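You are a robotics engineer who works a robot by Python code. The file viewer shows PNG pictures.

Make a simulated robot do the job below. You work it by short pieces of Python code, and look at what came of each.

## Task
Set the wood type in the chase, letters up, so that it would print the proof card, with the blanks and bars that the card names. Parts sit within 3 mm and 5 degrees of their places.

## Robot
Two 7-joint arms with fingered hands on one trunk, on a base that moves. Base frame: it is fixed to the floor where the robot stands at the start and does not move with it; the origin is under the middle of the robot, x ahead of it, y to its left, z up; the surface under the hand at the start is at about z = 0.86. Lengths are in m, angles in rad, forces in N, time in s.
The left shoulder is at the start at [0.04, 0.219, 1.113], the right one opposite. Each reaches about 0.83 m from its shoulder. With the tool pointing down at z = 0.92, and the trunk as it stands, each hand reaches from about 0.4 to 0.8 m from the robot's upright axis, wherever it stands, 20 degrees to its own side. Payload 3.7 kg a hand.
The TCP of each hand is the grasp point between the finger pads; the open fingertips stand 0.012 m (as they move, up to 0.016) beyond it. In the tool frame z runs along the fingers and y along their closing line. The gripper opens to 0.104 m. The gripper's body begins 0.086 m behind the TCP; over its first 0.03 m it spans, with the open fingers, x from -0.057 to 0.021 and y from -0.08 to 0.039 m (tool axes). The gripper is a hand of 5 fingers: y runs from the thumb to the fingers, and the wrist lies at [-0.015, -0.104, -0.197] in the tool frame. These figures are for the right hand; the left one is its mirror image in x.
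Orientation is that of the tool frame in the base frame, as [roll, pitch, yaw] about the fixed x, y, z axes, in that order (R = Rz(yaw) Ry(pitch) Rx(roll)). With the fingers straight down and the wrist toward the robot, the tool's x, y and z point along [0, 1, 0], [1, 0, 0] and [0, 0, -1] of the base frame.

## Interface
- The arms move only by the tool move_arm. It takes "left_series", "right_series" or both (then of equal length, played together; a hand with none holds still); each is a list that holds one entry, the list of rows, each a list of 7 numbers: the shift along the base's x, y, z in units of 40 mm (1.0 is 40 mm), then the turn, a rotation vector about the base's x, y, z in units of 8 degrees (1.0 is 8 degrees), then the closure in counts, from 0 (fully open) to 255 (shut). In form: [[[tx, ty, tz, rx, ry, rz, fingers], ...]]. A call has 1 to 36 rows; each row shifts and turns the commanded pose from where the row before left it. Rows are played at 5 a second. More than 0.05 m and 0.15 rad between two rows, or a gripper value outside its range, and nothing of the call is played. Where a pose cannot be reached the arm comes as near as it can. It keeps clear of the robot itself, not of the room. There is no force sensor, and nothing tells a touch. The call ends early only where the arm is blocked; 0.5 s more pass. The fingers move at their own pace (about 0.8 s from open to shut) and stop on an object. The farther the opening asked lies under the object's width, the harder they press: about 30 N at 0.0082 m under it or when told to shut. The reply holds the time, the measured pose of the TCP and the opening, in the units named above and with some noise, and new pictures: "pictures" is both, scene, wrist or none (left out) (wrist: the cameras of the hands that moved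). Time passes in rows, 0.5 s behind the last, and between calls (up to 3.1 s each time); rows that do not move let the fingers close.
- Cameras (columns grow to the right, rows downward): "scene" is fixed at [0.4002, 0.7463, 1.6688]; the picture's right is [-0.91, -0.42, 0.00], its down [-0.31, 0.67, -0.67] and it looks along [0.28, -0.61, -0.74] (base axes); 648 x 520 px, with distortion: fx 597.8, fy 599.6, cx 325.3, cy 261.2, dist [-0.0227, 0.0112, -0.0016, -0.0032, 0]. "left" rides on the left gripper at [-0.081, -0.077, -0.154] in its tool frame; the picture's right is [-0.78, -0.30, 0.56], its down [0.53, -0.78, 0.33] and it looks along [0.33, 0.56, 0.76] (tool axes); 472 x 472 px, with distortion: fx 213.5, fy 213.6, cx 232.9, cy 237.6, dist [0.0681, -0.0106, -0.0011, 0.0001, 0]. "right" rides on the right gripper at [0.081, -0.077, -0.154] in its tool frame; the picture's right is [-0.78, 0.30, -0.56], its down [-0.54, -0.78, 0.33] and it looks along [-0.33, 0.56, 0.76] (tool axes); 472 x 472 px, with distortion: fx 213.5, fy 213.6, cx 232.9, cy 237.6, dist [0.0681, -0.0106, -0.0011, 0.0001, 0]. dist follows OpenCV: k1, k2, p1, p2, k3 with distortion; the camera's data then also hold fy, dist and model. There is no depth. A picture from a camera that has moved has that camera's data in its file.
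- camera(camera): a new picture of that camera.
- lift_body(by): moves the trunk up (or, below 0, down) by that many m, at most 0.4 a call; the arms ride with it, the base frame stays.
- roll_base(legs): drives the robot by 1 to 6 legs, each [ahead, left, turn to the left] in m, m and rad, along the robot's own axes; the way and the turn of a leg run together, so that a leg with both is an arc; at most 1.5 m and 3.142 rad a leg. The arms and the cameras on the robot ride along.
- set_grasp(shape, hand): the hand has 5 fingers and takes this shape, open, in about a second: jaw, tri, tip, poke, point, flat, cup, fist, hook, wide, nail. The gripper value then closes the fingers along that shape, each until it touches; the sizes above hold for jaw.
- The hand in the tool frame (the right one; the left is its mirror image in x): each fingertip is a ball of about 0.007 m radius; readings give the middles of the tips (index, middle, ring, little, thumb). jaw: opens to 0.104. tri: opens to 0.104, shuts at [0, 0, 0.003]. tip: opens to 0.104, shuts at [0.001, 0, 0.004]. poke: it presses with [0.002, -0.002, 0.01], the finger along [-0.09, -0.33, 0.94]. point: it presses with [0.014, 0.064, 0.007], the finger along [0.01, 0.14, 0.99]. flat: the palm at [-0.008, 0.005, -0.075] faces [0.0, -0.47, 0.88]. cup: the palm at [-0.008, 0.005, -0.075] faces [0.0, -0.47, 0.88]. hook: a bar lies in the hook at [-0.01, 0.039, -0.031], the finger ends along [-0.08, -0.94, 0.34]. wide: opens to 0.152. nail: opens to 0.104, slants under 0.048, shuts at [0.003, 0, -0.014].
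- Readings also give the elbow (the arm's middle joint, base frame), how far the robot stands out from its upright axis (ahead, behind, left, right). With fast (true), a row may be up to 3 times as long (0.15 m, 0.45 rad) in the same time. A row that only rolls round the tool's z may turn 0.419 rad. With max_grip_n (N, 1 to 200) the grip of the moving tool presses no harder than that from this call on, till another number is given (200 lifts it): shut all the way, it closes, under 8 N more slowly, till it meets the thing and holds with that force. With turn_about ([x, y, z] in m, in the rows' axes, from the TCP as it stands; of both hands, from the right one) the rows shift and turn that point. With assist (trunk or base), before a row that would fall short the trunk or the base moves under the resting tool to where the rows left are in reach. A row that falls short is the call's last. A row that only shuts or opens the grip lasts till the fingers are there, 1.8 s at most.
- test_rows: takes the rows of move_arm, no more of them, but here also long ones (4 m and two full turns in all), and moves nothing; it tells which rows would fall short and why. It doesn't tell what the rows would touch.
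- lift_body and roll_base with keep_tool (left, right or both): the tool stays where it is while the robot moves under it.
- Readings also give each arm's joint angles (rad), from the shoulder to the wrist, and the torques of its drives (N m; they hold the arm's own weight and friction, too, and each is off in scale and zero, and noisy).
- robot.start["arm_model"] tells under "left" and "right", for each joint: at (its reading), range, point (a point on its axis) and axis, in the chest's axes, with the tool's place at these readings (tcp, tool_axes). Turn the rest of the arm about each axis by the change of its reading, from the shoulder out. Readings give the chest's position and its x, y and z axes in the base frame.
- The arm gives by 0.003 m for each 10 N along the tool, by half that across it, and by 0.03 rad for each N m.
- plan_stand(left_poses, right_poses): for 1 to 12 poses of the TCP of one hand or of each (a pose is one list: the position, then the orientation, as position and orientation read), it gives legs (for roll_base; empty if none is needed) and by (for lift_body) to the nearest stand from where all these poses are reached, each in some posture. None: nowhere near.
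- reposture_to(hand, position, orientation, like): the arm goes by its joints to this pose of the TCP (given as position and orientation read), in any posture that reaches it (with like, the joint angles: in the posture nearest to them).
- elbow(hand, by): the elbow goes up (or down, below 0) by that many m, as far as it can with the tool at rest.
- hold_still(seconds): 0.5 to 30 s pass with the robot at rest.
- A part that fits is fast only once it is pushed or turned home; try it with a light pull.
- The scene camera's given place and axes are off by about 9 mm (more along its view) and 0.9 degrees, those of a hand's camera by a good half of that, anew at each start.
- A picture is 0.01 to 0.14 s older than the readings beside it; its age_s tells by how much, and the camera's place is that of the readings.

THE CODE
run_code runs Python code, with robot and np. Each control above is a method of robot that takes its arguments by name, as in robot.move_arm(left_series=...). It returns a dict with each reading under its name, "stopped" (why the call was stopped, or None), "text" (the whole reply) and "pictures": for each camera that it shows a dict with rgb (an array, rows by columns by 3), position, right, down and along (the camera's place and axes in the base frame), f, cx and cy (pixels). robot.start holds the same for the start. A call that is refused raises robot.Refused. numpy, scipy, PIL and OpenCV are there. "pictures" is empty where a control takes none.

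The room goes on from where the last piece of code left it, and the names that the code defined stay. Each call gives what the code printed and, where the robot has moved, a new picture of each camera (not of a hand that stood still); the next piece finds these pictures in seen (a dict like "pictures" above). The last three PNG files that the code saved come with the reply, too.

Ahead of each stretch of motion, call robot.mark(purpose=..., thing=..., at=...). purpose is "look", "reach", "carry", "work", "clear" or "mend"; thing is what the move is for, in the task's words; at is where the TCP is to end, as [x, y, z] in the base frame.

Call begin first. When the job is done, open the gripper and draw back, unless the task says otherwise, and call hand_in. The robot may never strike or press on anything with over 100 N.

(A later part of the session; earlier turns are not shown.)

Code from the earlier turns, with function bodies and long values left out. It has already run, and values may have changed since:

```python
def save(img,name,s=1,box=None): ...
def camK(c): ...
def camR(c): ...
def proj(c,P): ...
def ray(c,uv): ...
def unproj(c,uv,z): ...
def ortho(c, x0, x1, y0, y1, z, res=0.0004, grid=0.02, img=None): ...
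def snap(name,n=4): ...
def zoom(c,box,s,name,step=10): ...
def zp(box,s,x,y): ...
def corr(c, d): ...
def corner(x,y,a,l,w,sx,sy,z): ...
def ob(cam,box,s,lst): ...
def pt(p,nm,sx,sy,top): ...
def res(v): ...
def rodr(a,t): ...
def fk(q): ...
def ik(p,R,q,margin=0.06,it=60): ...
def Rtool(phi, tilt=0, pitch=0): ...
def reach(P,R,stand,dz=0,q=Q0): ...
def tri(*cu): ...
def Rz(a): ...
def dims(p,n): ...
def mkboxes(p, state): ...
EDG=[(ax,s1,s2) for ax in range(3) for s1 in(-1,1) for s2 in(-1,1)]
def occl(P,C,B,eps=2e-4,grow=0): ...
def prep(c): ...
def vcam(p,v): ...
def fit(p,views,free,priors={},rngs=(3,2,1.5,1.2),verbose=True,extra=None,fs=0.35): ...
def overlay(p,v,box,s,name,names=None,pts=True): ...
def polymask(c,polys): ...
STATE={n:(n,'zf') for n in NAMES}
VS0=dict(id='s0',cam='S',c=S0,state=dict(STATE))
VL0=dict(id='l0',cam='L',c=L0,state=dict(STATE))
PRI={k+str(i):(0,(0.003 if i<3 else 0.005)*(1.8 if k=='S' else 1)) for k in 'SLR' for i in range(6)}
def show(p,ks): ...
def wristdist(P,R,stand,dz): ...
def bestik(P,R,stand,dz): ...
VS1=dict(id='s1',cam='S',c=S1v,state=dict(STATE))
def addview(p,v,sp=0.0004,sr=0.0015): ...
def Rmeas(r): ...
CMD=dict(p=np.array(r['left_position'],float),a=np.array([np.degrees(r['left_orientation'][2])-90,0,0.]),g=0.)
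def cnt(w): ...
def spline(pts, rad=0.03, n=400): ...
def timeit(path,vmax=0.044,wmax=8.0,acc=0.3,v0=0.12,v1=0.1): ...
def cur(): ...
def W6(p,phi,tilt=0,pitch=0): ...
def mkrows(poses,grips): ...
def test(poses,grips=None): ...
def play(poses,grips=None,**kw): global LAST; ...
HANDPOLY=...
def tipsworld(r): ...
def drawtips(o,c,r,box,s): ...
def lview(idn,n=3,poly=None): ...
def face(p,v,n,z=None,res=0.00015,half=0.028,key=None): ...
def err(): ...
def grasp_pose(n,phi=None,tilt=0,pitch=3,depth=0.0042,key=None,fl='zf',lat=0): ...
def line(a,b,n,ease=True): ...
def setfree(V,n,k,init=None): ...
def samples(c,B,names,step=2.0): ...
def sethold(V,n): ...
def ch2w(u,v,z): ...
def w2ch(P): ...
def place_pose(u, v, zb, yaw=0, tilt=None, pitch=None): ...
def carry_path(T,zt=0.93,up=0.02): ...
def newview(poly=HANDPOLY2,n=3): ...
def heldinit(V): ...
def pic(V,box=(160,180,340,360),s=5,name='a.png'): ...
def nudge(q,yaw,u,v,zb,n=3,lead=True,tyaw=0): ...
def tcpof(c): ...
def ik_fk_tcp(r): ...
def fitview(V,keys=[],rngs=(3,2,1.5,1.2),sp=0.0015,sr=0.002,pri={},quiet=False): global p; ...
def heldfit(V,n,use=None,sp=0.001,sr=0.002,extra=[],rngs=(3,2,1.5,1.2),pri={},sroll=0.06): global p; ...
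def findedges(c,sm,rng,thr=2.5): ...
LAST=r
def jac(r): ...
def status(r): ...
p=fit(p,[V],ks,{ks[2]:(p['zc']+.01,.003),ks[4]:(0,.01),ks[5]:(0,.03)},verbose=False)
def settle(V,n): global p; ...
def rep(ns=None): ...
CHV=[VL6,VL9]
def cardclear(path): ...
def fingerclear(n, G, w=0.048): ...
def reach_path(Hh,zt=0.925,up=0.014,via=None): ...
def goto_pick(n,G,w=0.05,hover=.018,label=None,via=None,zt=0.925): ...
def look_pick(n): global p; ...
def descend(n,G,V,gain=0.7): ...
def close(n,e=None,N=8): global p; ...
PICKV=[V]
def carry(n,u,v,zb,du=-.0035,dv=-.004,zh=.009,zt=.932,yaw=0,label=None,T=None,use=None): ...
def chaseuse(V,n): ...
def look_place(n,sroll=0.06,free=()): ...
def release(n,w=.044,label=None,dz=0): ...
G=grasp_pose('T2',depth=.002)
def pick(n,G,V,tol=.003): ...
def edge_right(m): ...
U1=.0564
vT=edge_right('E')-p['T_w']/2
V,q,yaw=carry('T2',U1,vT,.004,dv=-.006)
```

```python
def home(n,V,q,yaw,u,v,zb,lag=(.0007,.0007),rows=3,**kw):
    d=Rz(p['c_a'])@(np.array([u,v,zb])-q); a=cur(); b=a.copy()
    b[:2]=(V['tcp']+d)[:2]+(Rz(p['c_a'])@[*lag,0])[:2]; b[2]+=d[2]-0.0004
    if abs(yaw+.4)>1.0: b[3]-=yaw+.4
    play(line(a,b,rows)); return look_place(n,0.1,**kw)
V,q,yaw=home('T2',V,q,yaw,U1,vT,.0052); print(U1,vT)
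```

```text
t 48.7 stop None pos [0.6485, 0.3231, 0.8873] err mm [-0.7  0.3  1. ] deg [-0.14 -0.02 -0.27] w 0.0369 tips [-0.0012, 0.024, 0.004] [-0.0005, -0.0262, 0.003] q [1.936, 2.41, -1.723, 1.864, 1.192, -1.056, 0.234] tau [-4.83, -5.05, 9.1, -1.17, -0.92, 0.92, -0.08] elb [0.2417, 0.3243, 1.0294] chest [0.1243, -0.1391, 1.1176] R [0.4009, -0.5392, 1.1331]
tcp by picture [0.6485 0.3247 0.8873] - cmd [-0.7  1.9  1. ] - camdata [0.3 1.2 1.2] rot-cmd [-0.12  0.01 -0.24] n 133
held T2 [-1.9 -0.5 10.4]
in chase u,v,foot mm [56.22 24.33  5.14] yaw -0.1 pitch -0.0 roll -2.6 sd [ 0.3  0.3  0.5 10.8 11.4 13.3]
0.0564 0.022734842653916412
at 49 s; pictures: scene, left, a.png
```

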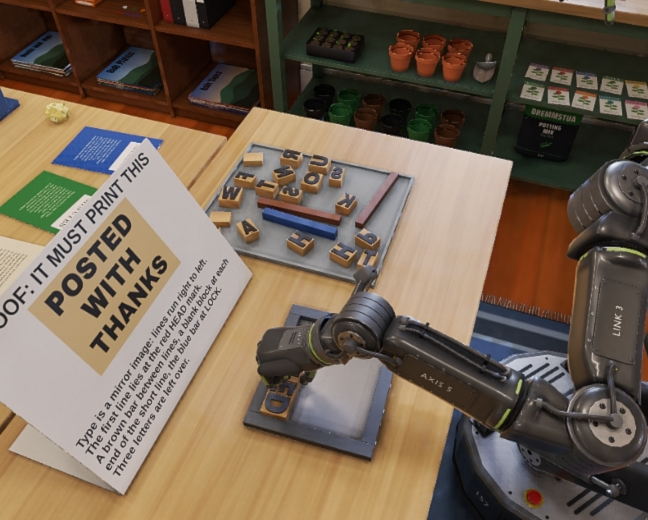

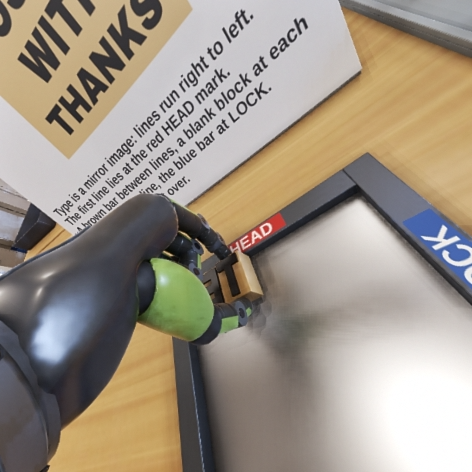

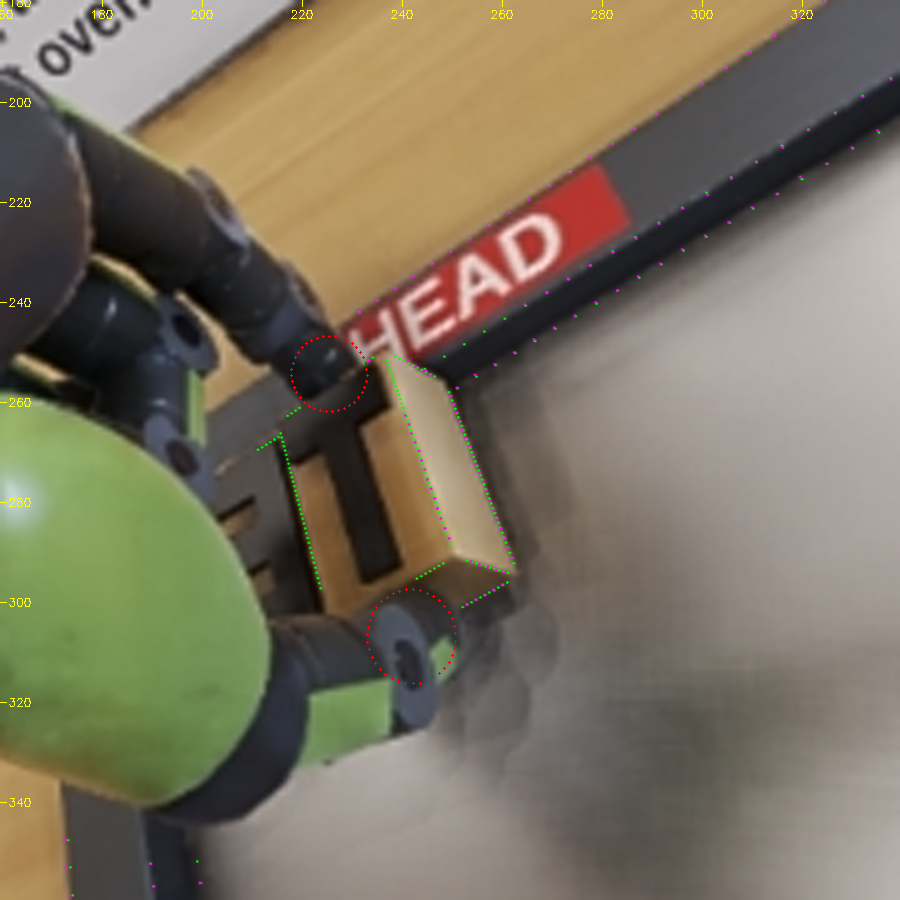

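```python
V=release('T2')
_mk0=mkboxes
def mkboxes(p,state):
    B=_mk0(p,state); R=Rz(p['c_a']); c=np.array([p['c_x'],p['c_y'],p['zc']+p['hc']]); l,w,t=p['ci_l'],p['ci_w'],p['cw']
    B['wh']=(c+R@[l/2+t/2,p['lh_v'],0],R,np.array([.016,p['lab_l'],.0002])/2)
    B['wl']=(c+R@[p['ll_u'],-w/2-t/2,0],R,np.array([p['lab_l'],.016,.0002])/2)
    return B
def _samples0(c,B,names,step=2.0):
    out=[]
    for n in names:
        cc,R,h=B[n]
        for ax,s1,s2 in EDG:
            o=[i for i in range(3) if i!=ax]; s=np.zeros(3); s[o[0]]=s1; s[o[1]]=s2; st=step
            if n in('wh','wl'):
                if s[2]<=0 or ax!=(0 if n=='wh' else 1): continue
                st=step/3
            elif n[0]=='w':
                if ax==2: continue
                if n in('wH','wF') and ax==0: continue
                if s[2]<0 and not ((n=='wH' and s[0]<0)or(n=='wF' and s[0]>0)or(n=='wL' and s[1]<0 and ax==0)or(n=='wR' and s[1]>0 and ax==0)): continue
            e=np.eye(3)[ax]; uv=proj(c,cc+((s+np.array([-e,e]))*h)@R.T)
            if (uv<-1e3).any():
                if n[0] not in 'wb': continue
                ln=300
            else: ln=np.linalg.norm(uv[1]-uv[0])
            m=min(int((ln-3)/st),60)
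            if m<1: continue
            lim=1-3/ln
            if n in('wL','wR') and ax==0 and ((n=='wL')==(s[1]<0)): lim=0.76
            for t in np.linspace(-lim,lim,m+2)[1:-1]: out.append((n,s+e*t,ax))
    if not out: return None
    nm=np.array([o[0] for o in out]); S=np.array([o[1] for o in out]); ax=np.array([o[2] for o in out])
    P=np.array([B[n][0]+B[n][1]@(s*B[n][2]) for n,s,_ in out]); D=np.array([B[n][1][:,a] for n,_,a in out])
    uv=proj(c,P); t=proj(c,P+D*1e-3)-uv; t/=np.linalg.norm(t,axis=1,keepdims=True)+1e-12; nr=np.c_[-t[:,1],t[:,0]]
    H,W=c['rgb'].shape[:2]
    ok=(uv[:,0]>4)&(uv[:,0]<W-5)&(uv[:,1]>4)&(uv[:,1]<H-5)&~occl(P,c['position'],{k:v for k,v in B.items() if k not in('wh','wl')})
    if c.get('mask') is not None:
        ok&=c['mask'][np.clip(uv[:,1].round().astype(int),0,H-1),np.clip(uv[:,0].round().astype(int),0,W-1)]==0
    return dict(nm=nm[ok],S=S[ok],uv=uv[ok],nr=nr[ok],t=t[ok],ax=ax[ok])
p.update(lh_v=0.,ll_u=0.,lab_l=.069); WALLS=['wH','wF','wL','wR','wh','wl']
for v in CHV: v['use']=WALLS
VS0['use']=VS1['use']=VL0['use']=None
ckeys=['zc','hc','ci_l','ci_w','cw','c_x','c_y','c_a','lh_v','ll_u','lab_l']
dkc=[]
for v in CHV: dkc+=addview(p,v,.0008,.002)
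pp=fit(p,CHV+[VS0,VS1,VL0],ckeys+dkc,PRI,rngs=(3,2,1.5,1.2)); show(pp,ckeys); show(p,ckeys)
for v in CHV: print(v['id'],(np.array([pp[v['id']+'_d%d'%i] for i in range(3)])@camR(v['c'])*1000).round(1))
overlay(pp,V,np.array((160,130,472,472)),3,'b.png')
```

```text
t 49.8 stop None pos [0.6488, 0.3255, 0.8875] err mm [-0.4  2.7  1.2] deg [-0.06 -0.18 -0.09] w 0.0431 tips [-0.0009, 0.0278, 0.0038] [-0.0008, -0.0311, 0.0027] q [1.934, 2.41, -1.721, 1.862, 1.189, -1.054, 0.232] tau [-4.35, -5.26, 8.7, 0.49, -0.28, 0.8, -0.02] elb [0.2417, 0.3243, 1.0294] chest [0.1239, -0.138, 1.1166] R [0.401, -0.5387, 1.1332]
tcp by picture [0.6479 0.3257 0.8877] - cmd [-1.3  2.8  1.5] - camdata [0.4 0.6 0.6] rot-cmd [-0.09 -0.   -0.15] n 137
T2 u 56.8 (76.7..36.9) v 24.3 (37.1..11.4) yaw -1.4
rng 3 n 5078 med 0.173
rng 2 n 5143 med 0.169
rng 1.5 n 5181 med 0.168
rng 1.2 n 5157 med 0.16
zc 862.2±0.2, hc 11.7±0.1, ci_l 153.7±0.2, ci_w 187.9±0.1, cw 19.6±0.1, c_x 596.3±0.1, c_y 291.4±0.1, c_a 7.5±0.0, lh_v -0.2±0.1, ll_u -0.0±0.1, lab_l 69.8±0.2
zc 861.8±0.0, hc 12.2±0.0, ci_l 153.8±0.0, ci_w 188.0±0.0, cw 19.6±0.0, c_x 596.3±0.0, c_y 291.4±0.0, c_a 7.5±0.0, lh_v 0.0±0.0, ll_u 0.0±0.0, lab_l 69.0±0.0
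l6 [ 0.9  0.6 -0.4]
l10 [0.4 0.2 0.7]
l17 [ 0.3 -0.9  0.6]
l23 [ 0.5  1.  -0.1]
at 50 s; pictures: scene, left, a.png, b.png
```

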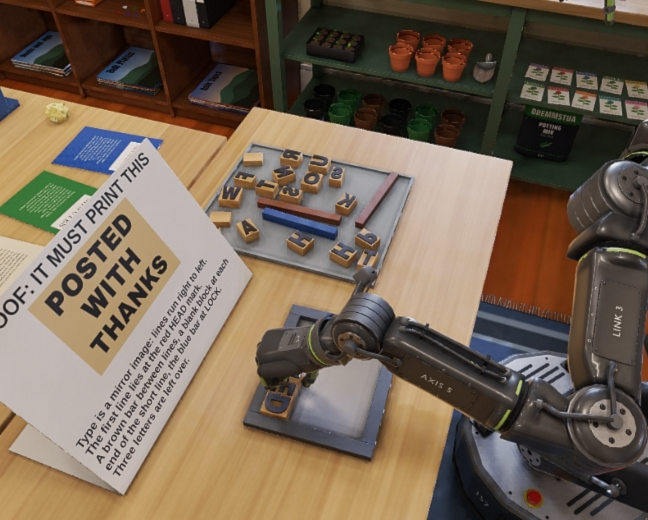

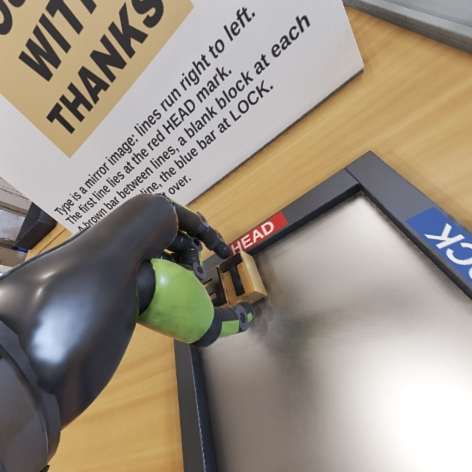

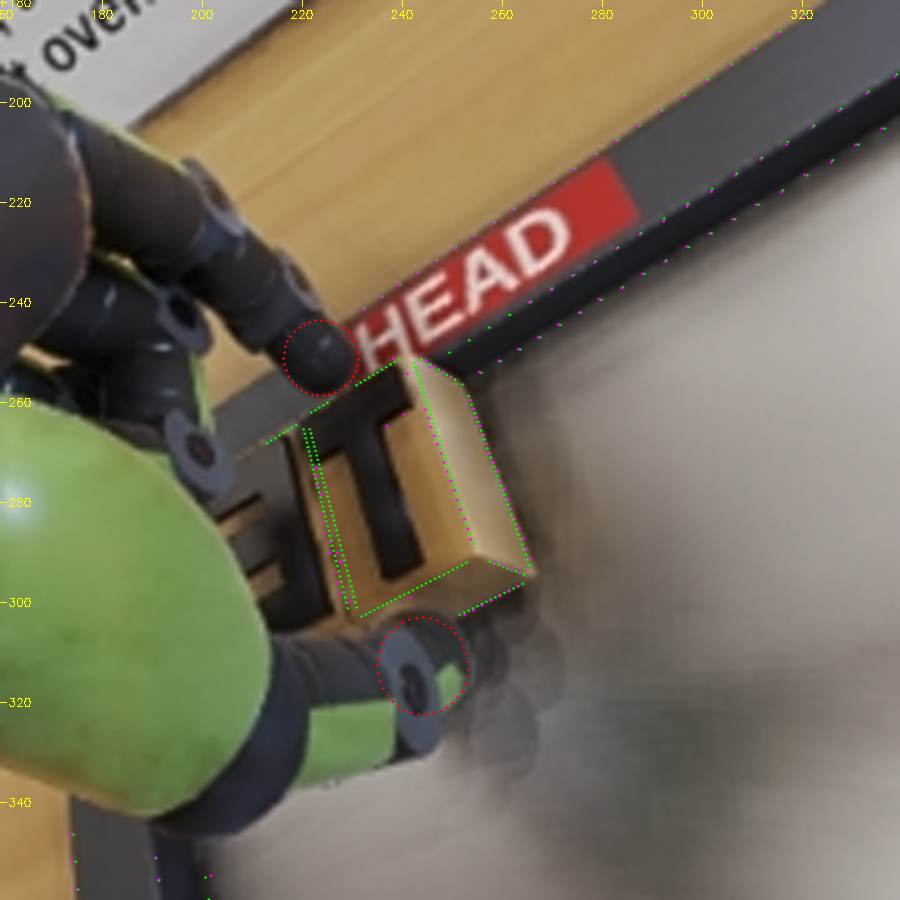

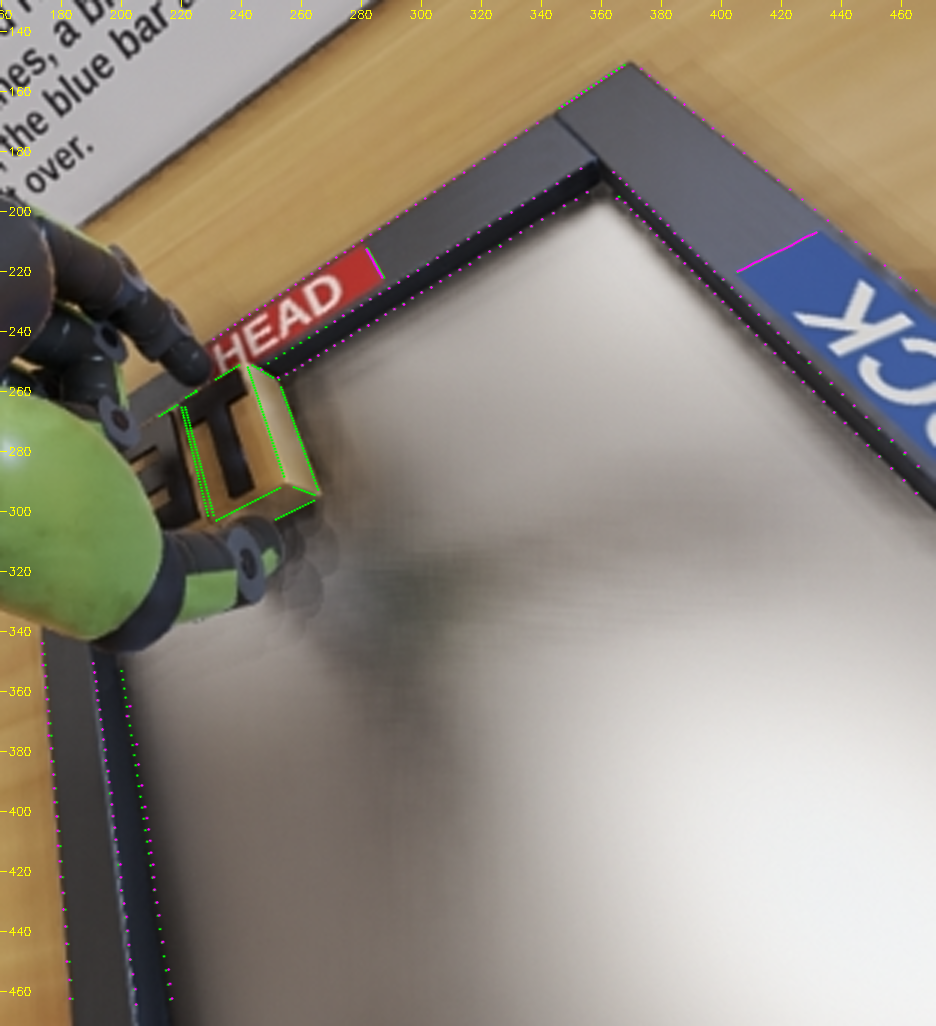

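```python
p=pp; p['zc']=.862; p['hc']=.0119; HL=p['ci_l']/2; HW=p['ci_w']/2
def chaseuse(V,n): return WALLS
def setch(n,u=None,v=None,yaw=None):
    k=STATE[n][0]; q=w2ch([p[k+'_x'],p[k+'_y'],0]); P=ch2w(q[0] if u is None else u,q[1] if v is None else v,0); p[k+'_x'],p[k+'_y']=P[:2]
    if yaw is not None: p[k+'_a']=p['c_a']+np.radians(yaw)
setch('D',v=.0775); setch('E',v=.0491)
# the nudged brown bar, from the picture of the last pick
Vp=PICKV[-1]; Vp['use']=['br1']; p['br1_y']+=.003; p['br1_a']-=.025
p=fit(p,[Vp],['br1_x','br1_y','br1_a'],rngs=(4,3,2,1.5),verbose=False); show(p,['br1_x','br1_y','br1_a'])
G=grasp_pose('S2',depth=.002); V=goto_pick('S2',G,w=.05); pic(V,(150,170,370,390),4,'b.png')
V=pick('S2',grasp_pose('S2',depth=.002),V); pic(V,name='c.png')
vS=edge_right('T2')-p['S_w']/2
V,q,yaw=carry('S2',U1,vS,.004,dv=-.006); print(U1,vS)
```

```text
br1_x 797.8±0.1, br1_y -20.4±0.1, br1_a 5.5±0.1
15 card (0.103, 5, 0) every row is in reach
t 53.9 stop None pos [0.7671, -0.1402, 0.9025] err mm [-2.2  0.3 -2. ] deg [-0.25  0.01 -0.21] w 0.0485 tips [0.0, 0.0308, 0.0046] [-0.0002, -0.0325, 0.0031] q [1.768, 1.213, -1.915, 1.477, 2.105, -0.841, -0.731] tau [10.28, -2.47, 8.72, -1.7, 0.19, 0.66, 0.04] elb [0.5545, 0.1821, 1.1332] chest [0.1249, -0.1395, 1.1187] R [0.4034, -0.5403, 1.1334]
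tcp by picture [ 0.766  -0.1385  0.9028] - cmd [-3.3  2.  -1.7] - camdata [ 0.7  0.4 -0.4] rot-cmd [-0.08  0.02 -0.15] n 727
S2 moved by fit [ 0.1 -0.1  0.1]
t 55.0 stop None pos [0.7704, -0.141, 0.8866] err mm [-1.3  1.  -1.1] deg [-0.27  0.12 -0.3 ] w 0.0485 tips [0.0, 0.0308, 0.0046] [-0.0002, -0.0325, 0.0031] q [1.723, 1.194, -1.909, 1.449, 2.122, -0.812, -0.764] tau [10.0, -2.42, 8.76, -1.83, 0.33, 0.67, -0.05] elb [0.5559, 0.1758, 1.1257] chest [0.1249, -0.1396, 1.1187] R [0.4034, -0.5403, 1.1334]
tcp by picture [ 0.7697 -0.141   0.887 ] - cmd [-2.   1.1 -0.7] - camdata [-0.5 -1.  -0.4] rot-cmd [-0.18  0.04 -0.27] n 741
off the grasp pose (tool x,y; up) mm [0.2 0.4 0.5]
t 56.3 stop None pos [0.7705, -0.1409, 0.8867] err mm [-1.2  1.1 -1. ] deg [-0.27  0.12 -0.3 ] w 0.0369 tips [0.0003, 0.025, 0.0039] [0.0001, -0.0256, 0.0029] q [1.723, 1.196, -1.909, 1.449, 2.121, -0.812, -0.764] tau [9.86, -2.66, 8.67, -2.08, 0.2, 0.64, 0.08] elb [0.5559, 0.1758, 1.1257] chest [0.1249, -0.1395, 1.1187] R [0.4034, -0.5403, 1.1334]
tcp by picture [ 0.7698 -0.1409  0.8869] - cmd [-1.9  1.2 -0.7] - camdata [-0.4 -0.9 -0.5] rot-cmd [-0.17  0.02 -0.26] n 654
held S2 [ 0.1  0.6 11.8]
yaw to hand -0.7
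16 card (0.109, 9, 0) every row is in reach [ 7.9 -0.1  3.2]
t 60.6 stop None pos [0.6468, 0.2897, 0.8928] err mm [-1.7 -1.3  0. ] deg [ 0.02  0.27 -0.19] w 0.0359 tips [0.0003, 0.025, 0.0039] [-0.0007, -0.025, 0.0033] q [1.993, 2.417, -1.745, 1.983, 1.105, -1.133, 0.335] tau [-3.83, -6.51, 8.09, 0.02, -0.45, 0.86, 0.08] elb [0.2419, 0.3183, 1.0197] chest [0.1249, -0.1376, 1.1193] R [0.4023, -0.5385, 1.1333]
tcp by picture [0.6456 0.2894 0.8926] - cmd [-2.9 -1.6 -0.1] - camdata [1.1 0.4 0.5] rot-cmd [ 0.12  0.21 -0.36] n 385
held S2 [-0.1  0.7 11.7]
in chase u,v,foot mm [49.9  -8.45  9.  ] yaw 0.9 pitch -0.1 roll -1.6 sd [ 0.3  0.3  0.5 10.1 11.4 12.9]
0.0564 -0.0010562786224399129
at 61 s; pictures: scene, left, b.png, c.png, a.png
```

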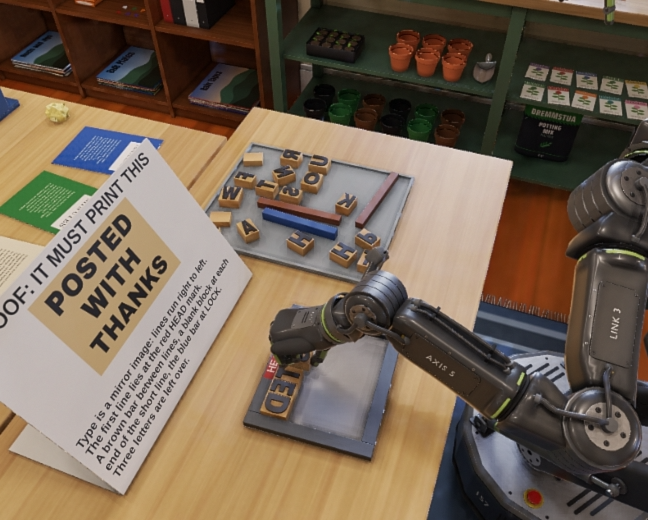

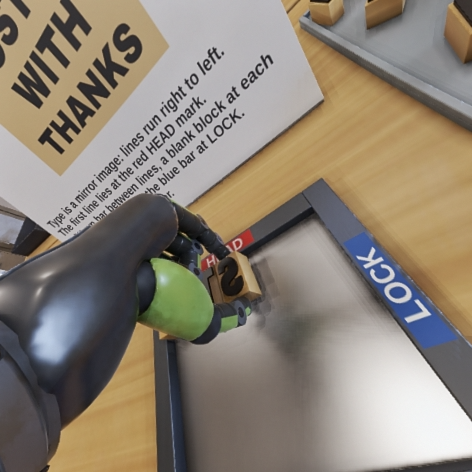

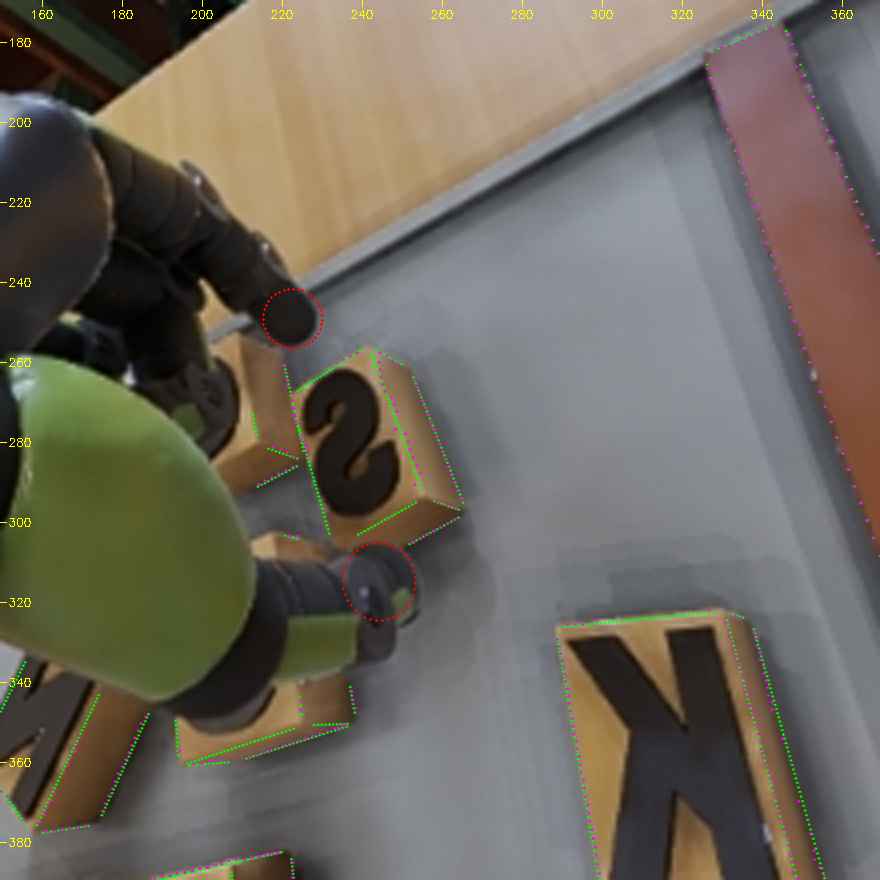

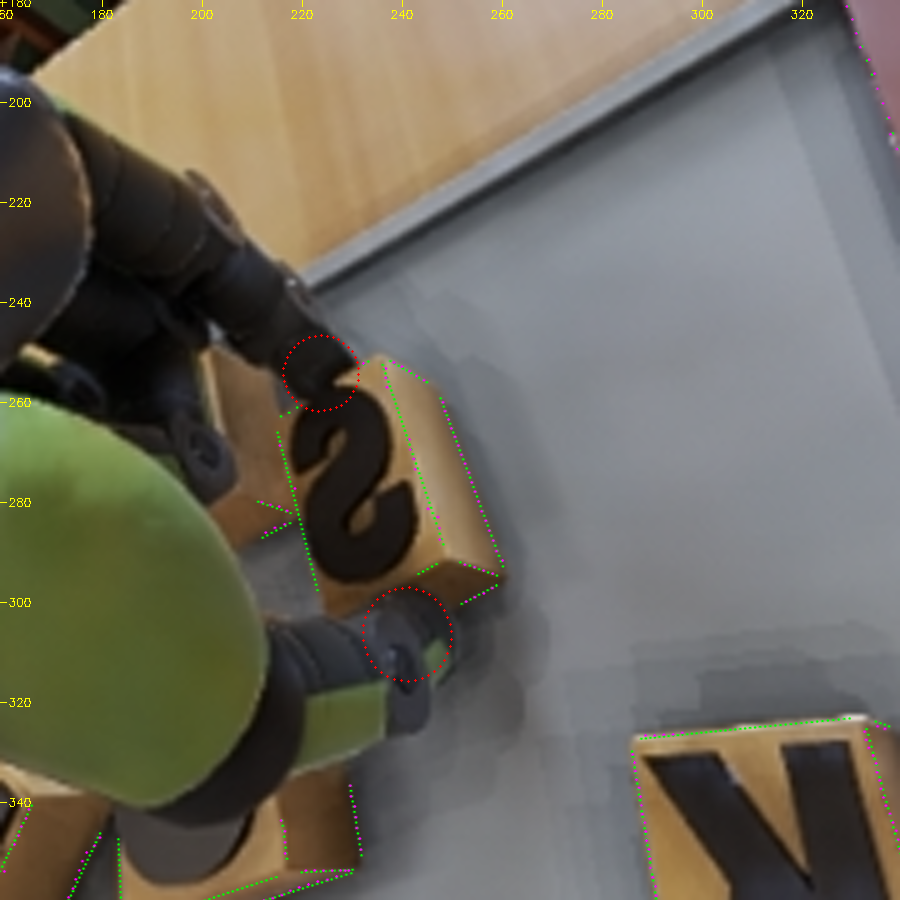

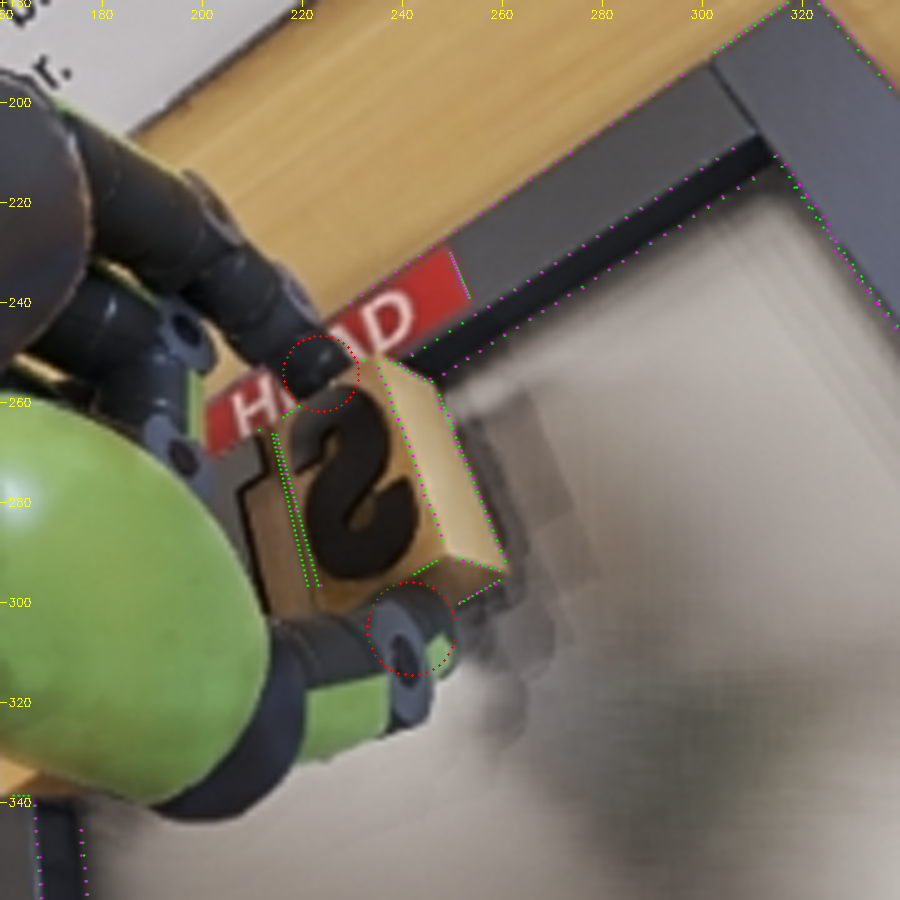

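```python
V,q,yaw=home('S2',V,q,yaw,U1,vS,.0042,lag=(.001,.0007)); print(U1,vS)
```

```text
t 61.6 stop None pos [0.6498, 0.2968, 0.8863] err mm [-2.1 -1.6 -1.3] deg [-0.15  0.25  0.11] w 0.0357 tips [0.0003, 0.025, 0.0039] [-0.0007, -0.025, 0.0033] q [1.995, 2.41, -1.756, 1.937, 1.127, -1.105, 0.286] tau [-3.85, -5.87, 8.29, -0.17, -0.61, 0.83, 0.02] elb [0.2452, 0.3168, 1.0205] chest [0.1249, -0.1378, 1.1193] R [0.4023, -0.5388, 1.1332]
tcp by picture [0.6507 0.2976 0.8864] - cmd [-1.2 -0.9 -1.1] - camdata [ 1.1  0.3 -0.6] rot-cmd [0.15 0.24 0.05] n 392
held S2 [-0.4  0.7 11.6]
in chase u,v,foot mm [56.05 -1.39  2.87] yaw -0.1 pitch -0.2 roll -1.9 sd [ 0.3  0.3  0.5 10.1 11.3 13.8]
0.0564 -0.0010562786224399129
at 62 s; pictures: scene, left, a.png
```

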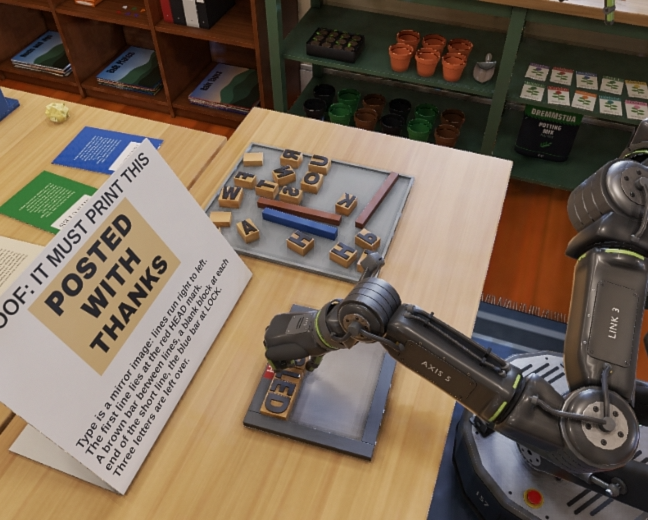

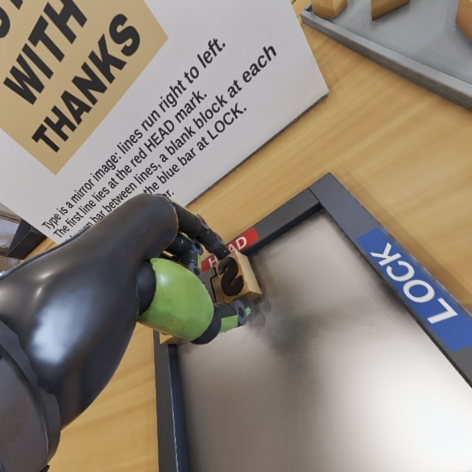

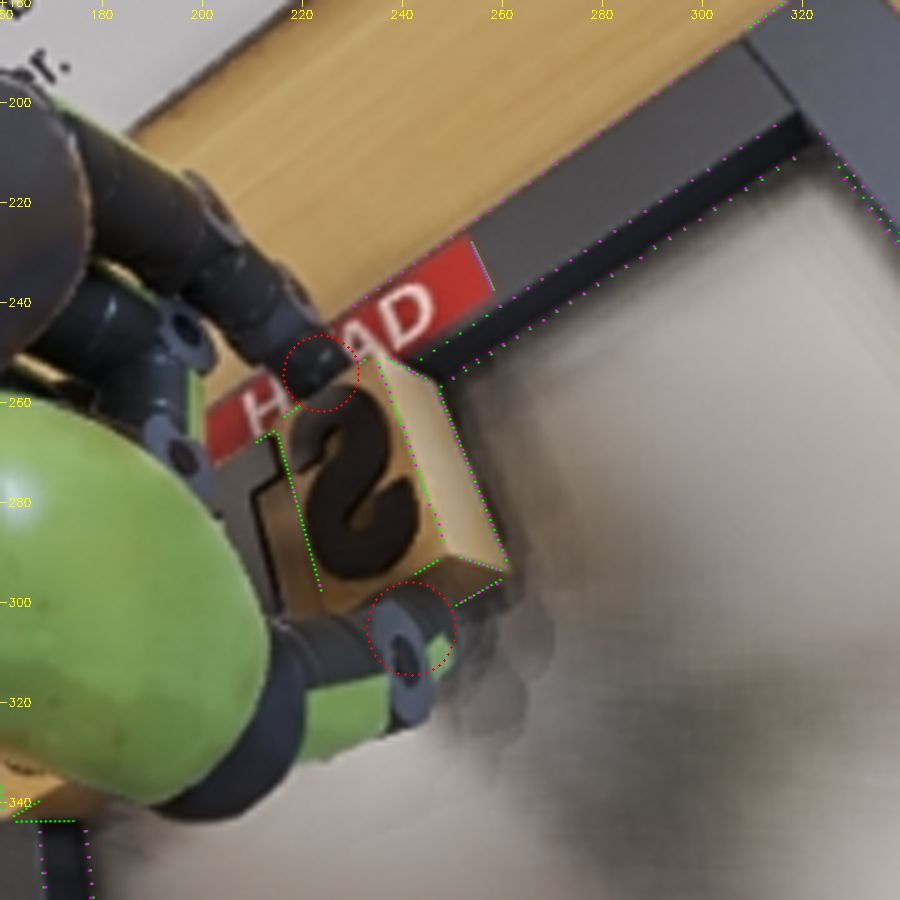

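```python
V=release('S2'); pic(V,name='b.png')
def gp(n,fwd=0,**kw):
    kw.setdefault('depth',.002); G=grasp_pose(n,**kw); G[:3]+=Rz(np.radians(G[3]))@[fwd,0,0]; return G
G=gp('O',.001); V=goto_pick('O',G,w=.047)
V=pick('O',gp('O',.001),V); pic(V,name='c.png')
vO=edge_right('S2')-p['O_w']/2
V,q,yaw=carry('O',U1,vO,.004,du=-.003,dv=-.0055); print(U1,vO)
```

```text
t 62.8 stop None pos [0.6499, 0.2965, 0.8861] err mm [-2.  -1.9 -1.5] deg [-0.16  0.36 -0.29] w 0.0429 tips [0.0005, 0.0285, 0.0045] [-0.0014, -0.0288, 0.0022] q [1.993, 2.412, -1.754, 1.936, 1.138, -1.101, 0.272] tau [-3.99, -6.28, 7.99, 0.27, -0.34, 0.77, 0.0] elb [0.2459, 0.317, 1.0175] chest [0.1248, -0.1376, 1.1193] R [0.4024, -0.5384, 1.1333]
tcp by picture [0.65   0.2982 0.8859] - cmd [-2.  -0.2 -1.6] - camdata [ 0.3  1.7 -1. ] rot-cmd [ 0.06  0.21 -0.33] n 380
S2 u 55.4 (75.4..35.5) v -1.7 (10.8..-14.1) yaw -0.1
16 card (0.085, 7, 6) every row is in reach
t 67.2 stop None pos [0.8089, -0.1054, 0.9038] err mm [-0.6  0.2 -0.7] deg [0.1  0.07 0.02] w 0.0471 tips [-0.0005, 0.0302, 0.0045] [0.0003, -0.0318, 0.003] q [1.787, 1.131, -1.991, 1.168, 2.367, -1.005, -1.108] tau [10.81, -3.1, 7.66, -2.53, 0.46, 0.32, -0.03] elb [0.5641, 0.1622, 1.1391] chest [0.1253, -0.1404, 1.1176] R [0.4027, -0.5387, 1.132]
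tcp by picture [ 0.8084 -0.1046  0.9033] - cmd [-1.1  1.1 -1.2] - camdata [ 0.5 -1.1 -0. ] rot-cmd [ 0.05  0.12 -0.01] n 791
O moved by fit [-0.1 -0.1  0.2]
t 68.1 stop None pos [0.8098, -0.1057, 0.8866] err mm [-0.4  0.8 -0.7] deg [ 0.09  0.18 -0.26] w 0.0471 tips [-0.0005, 0.0302, 0.0045] [0.0003, -0.0318, 0.003] q [1.738, 1.126, -1.979, 1.155, 2.381, -0.981, -1.138] tau [10.64, -2.51, 8.17, -2.74, 0.44, 0.44, -0.02] elb [0.5679, 0.1594, 1.1294] chest [0.1254, -0.1404, 1.1176] R [0.4027, -0.5387, 1.132]
tcp by picture [ 0.809  -0.1047  0.8861] - cmd [-1.2  1.8 -1.2] - camdata [ 0.1  0.4 -0.3] rot-cmd [-0.01  0.1  -0.24] n 817
off the grasp pose (tool x,y; up) mm [-0.3 -1.1 -0.4]
t 69.4 stop None pos [0.8102, -0.1058, 0.8867] err mm [ 0.   0.7 -0.6] deg [ 0.09  0.18 -0.14] w 0.0339 tips [-0.0012, 0.0247, 0.0039] [-0.0001, -0.0246, 0.0033] q [1.737, 1.124, -1.979, 1.154, 2.382, -0.981, -1.138] tau [11.14, -2.95, 7.64, -2.21, 0.4, 0.31, 0.08] elb [0.5679, 0.1594, 1.1294] chest [0.1254, -0.1404, 1.1176] R [0.4027, -0.5387, 1.132]
tcp by picture [ 0.8094 -0.1047  0.8862] - cmd [-0.7  1.8 -1.2] - camdata [ 0.1  0.4 -0.4] rot-cmd [-0.01  0.08 -0.19] n 750
held O [-0.7 -0.1 11.1]
yaw to hand -0.2
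16 card (0.095, 7, 6) every row is in reach [ 7.5 -0.1  3. ]
t 73.9 stop None pos [0.6498, 0.2647, 0.8911] err mm [-3.7  2.5 -0.9] deg [-0.06  0.21 -0.05] w 0.0346 tips [-0.0012, 0.0247, 0.0039] [-0.0008, -0.0247, 0.0032] q [2.068, 2.402, -1.789, 2.042, 1.04, -1.197, 0.398] tau [-3.55, -7.25, 8.16, 0.68, -0.46, 0.8, 0.02] elb [0.2561, 0.313, 1.0044] chest [0.1245, -0.1371, 1.1206] R [0.4002, -0.5383, 1.1317]
tcp by picture [0.6506 0.2641 0.891 ] - cmd [-2.8  1.9 -1. ] - camdata [0.2 0.5 0.3] rot-cmd [0.01 0.06 0.03] n 339
held O [-1.5 -0.2 11.1]
in chase u,v,foot mm [ 50.66 -35.6    7.96] yaw 0.6 pitch 0.0 roll -2.2 sd [ 0.3  0.3  0.5  8.6 11.2 11.9]
0.0564 -0.031622197960059294
at 74 s; pictures: scene, left, b.png, c.png, a.png
```

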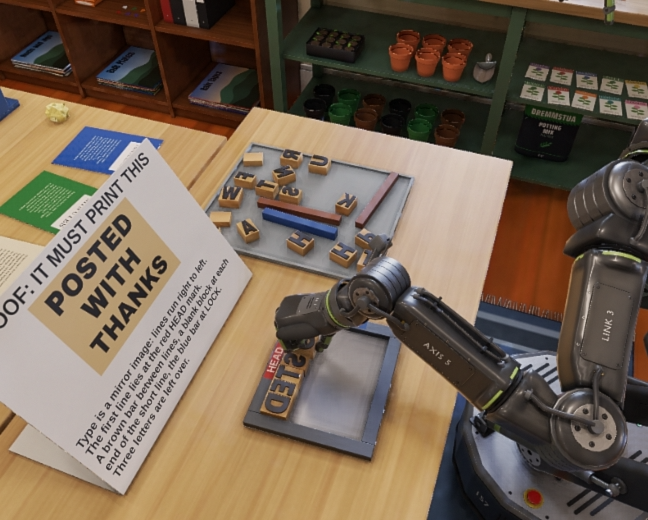

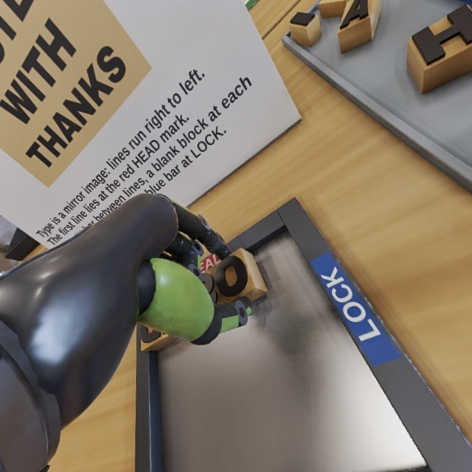

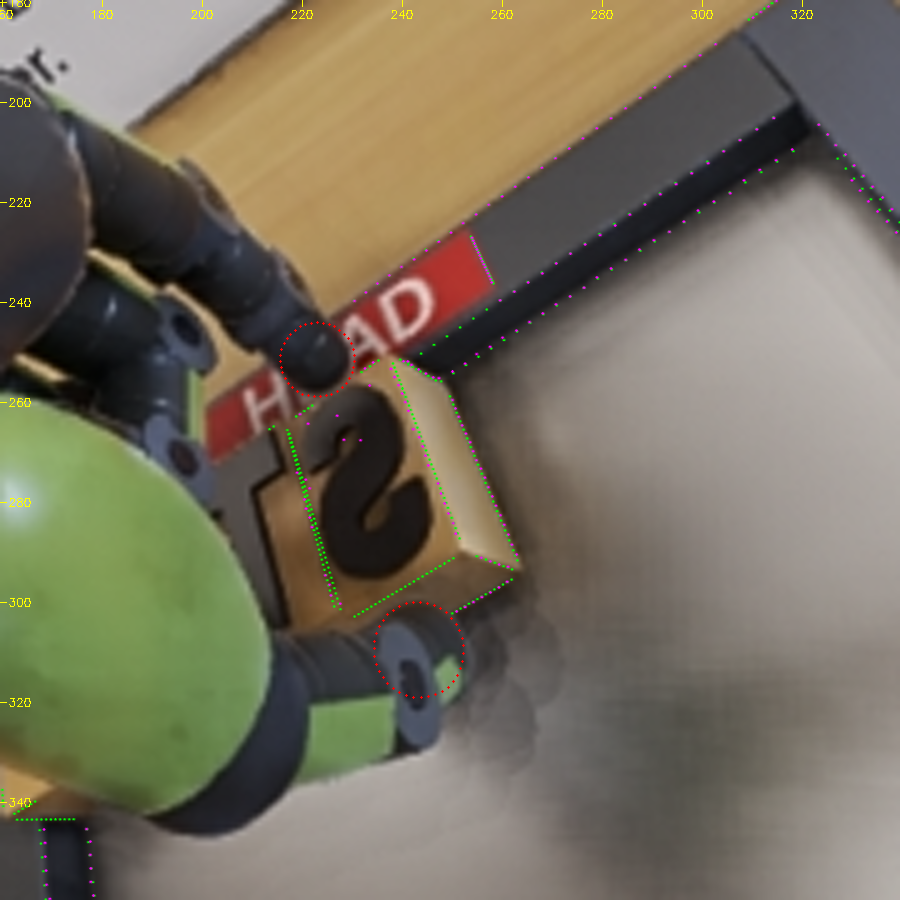

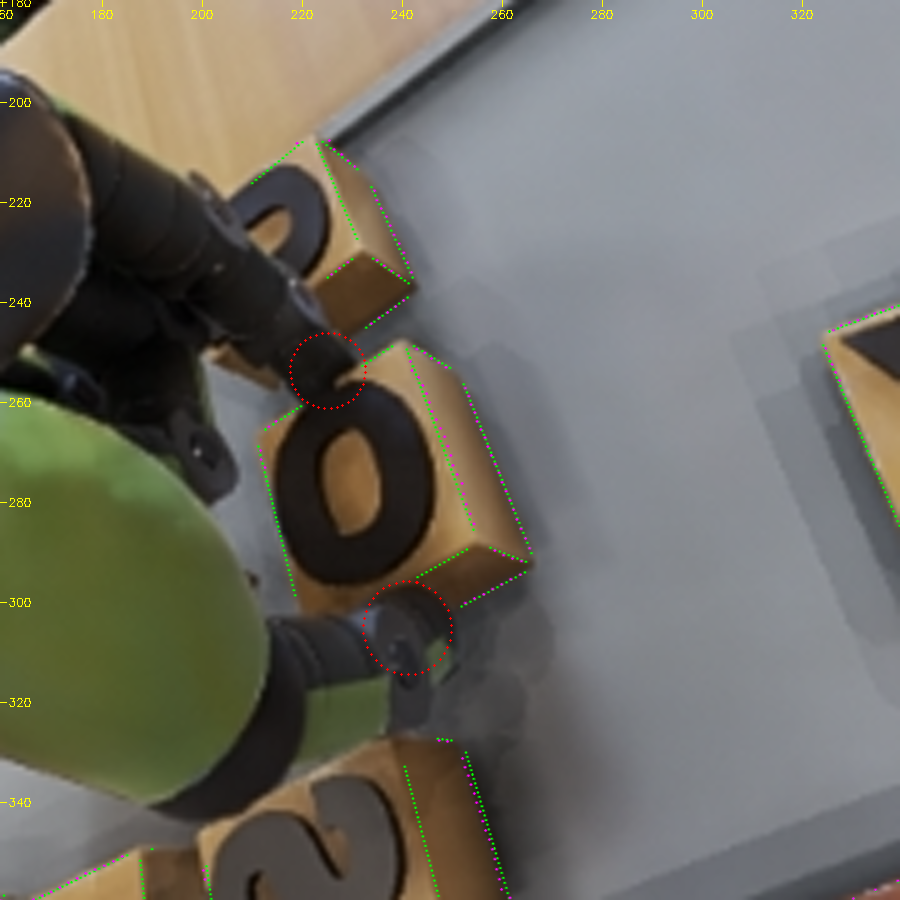

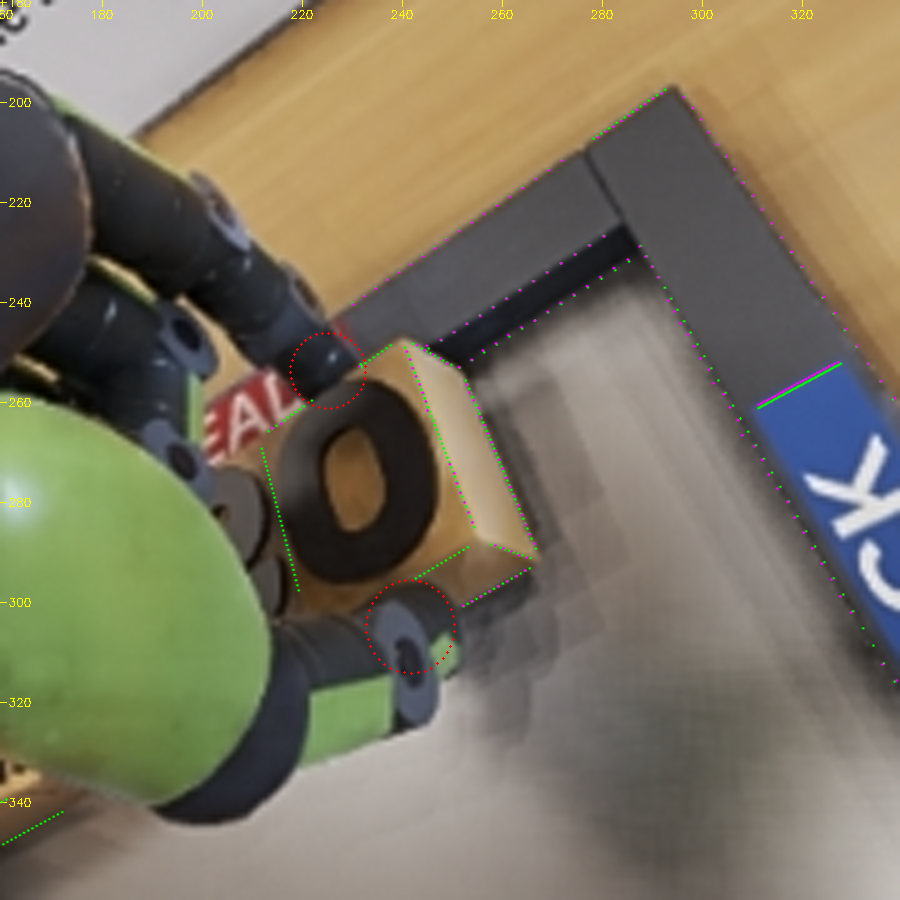

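```python
V,q,yaw=home('O',V,q,yaw,U1,vO+.0004,.0038,lag=(.0014,.0004)); print(U1,vO)
```

```text
t 75.0 stop None pos [0.6562, 0.2678, 0.8906] err mm [-0.9 -2.   3.1] deg [-0.35  0.23 -0.1 ] w 0.0351 tips [-0.0006, 0.0228, 0.0036] [-0.0014, -0.027, 0.003] q [2.08, 2.388, -1.784, 1.995, 1.072, -1.19, 0.344] tau [-3.67, -6.54, 8.33, -0.57, -1.22, 0.77, -0.06] elb [0.2603, 0.3126, 1.0047] chest [0.1253, -0.1379, 1.1179] R [0.4015, -0.539, 1.1384]
tcp by picture [0.6571 0.27   0.8903] - cmd [-0.   0.3  2.8] - camdata [0.8 1.4 0.1] rot-cmd [-0.11  0.2  -0.09] n 339
held O [-2.4 -1.4 11. ]
in chase u,v,foot mm [ 56.6  -31.54   7.21] yaw -0.1 pitch 0.1 roll -3.5 sd [ 0.3  0.2  0.5  8.6 11.2 11.9]
0.0564 -0.031622197960059294
at 75 s; pictures: scene, right, left, a.png
```

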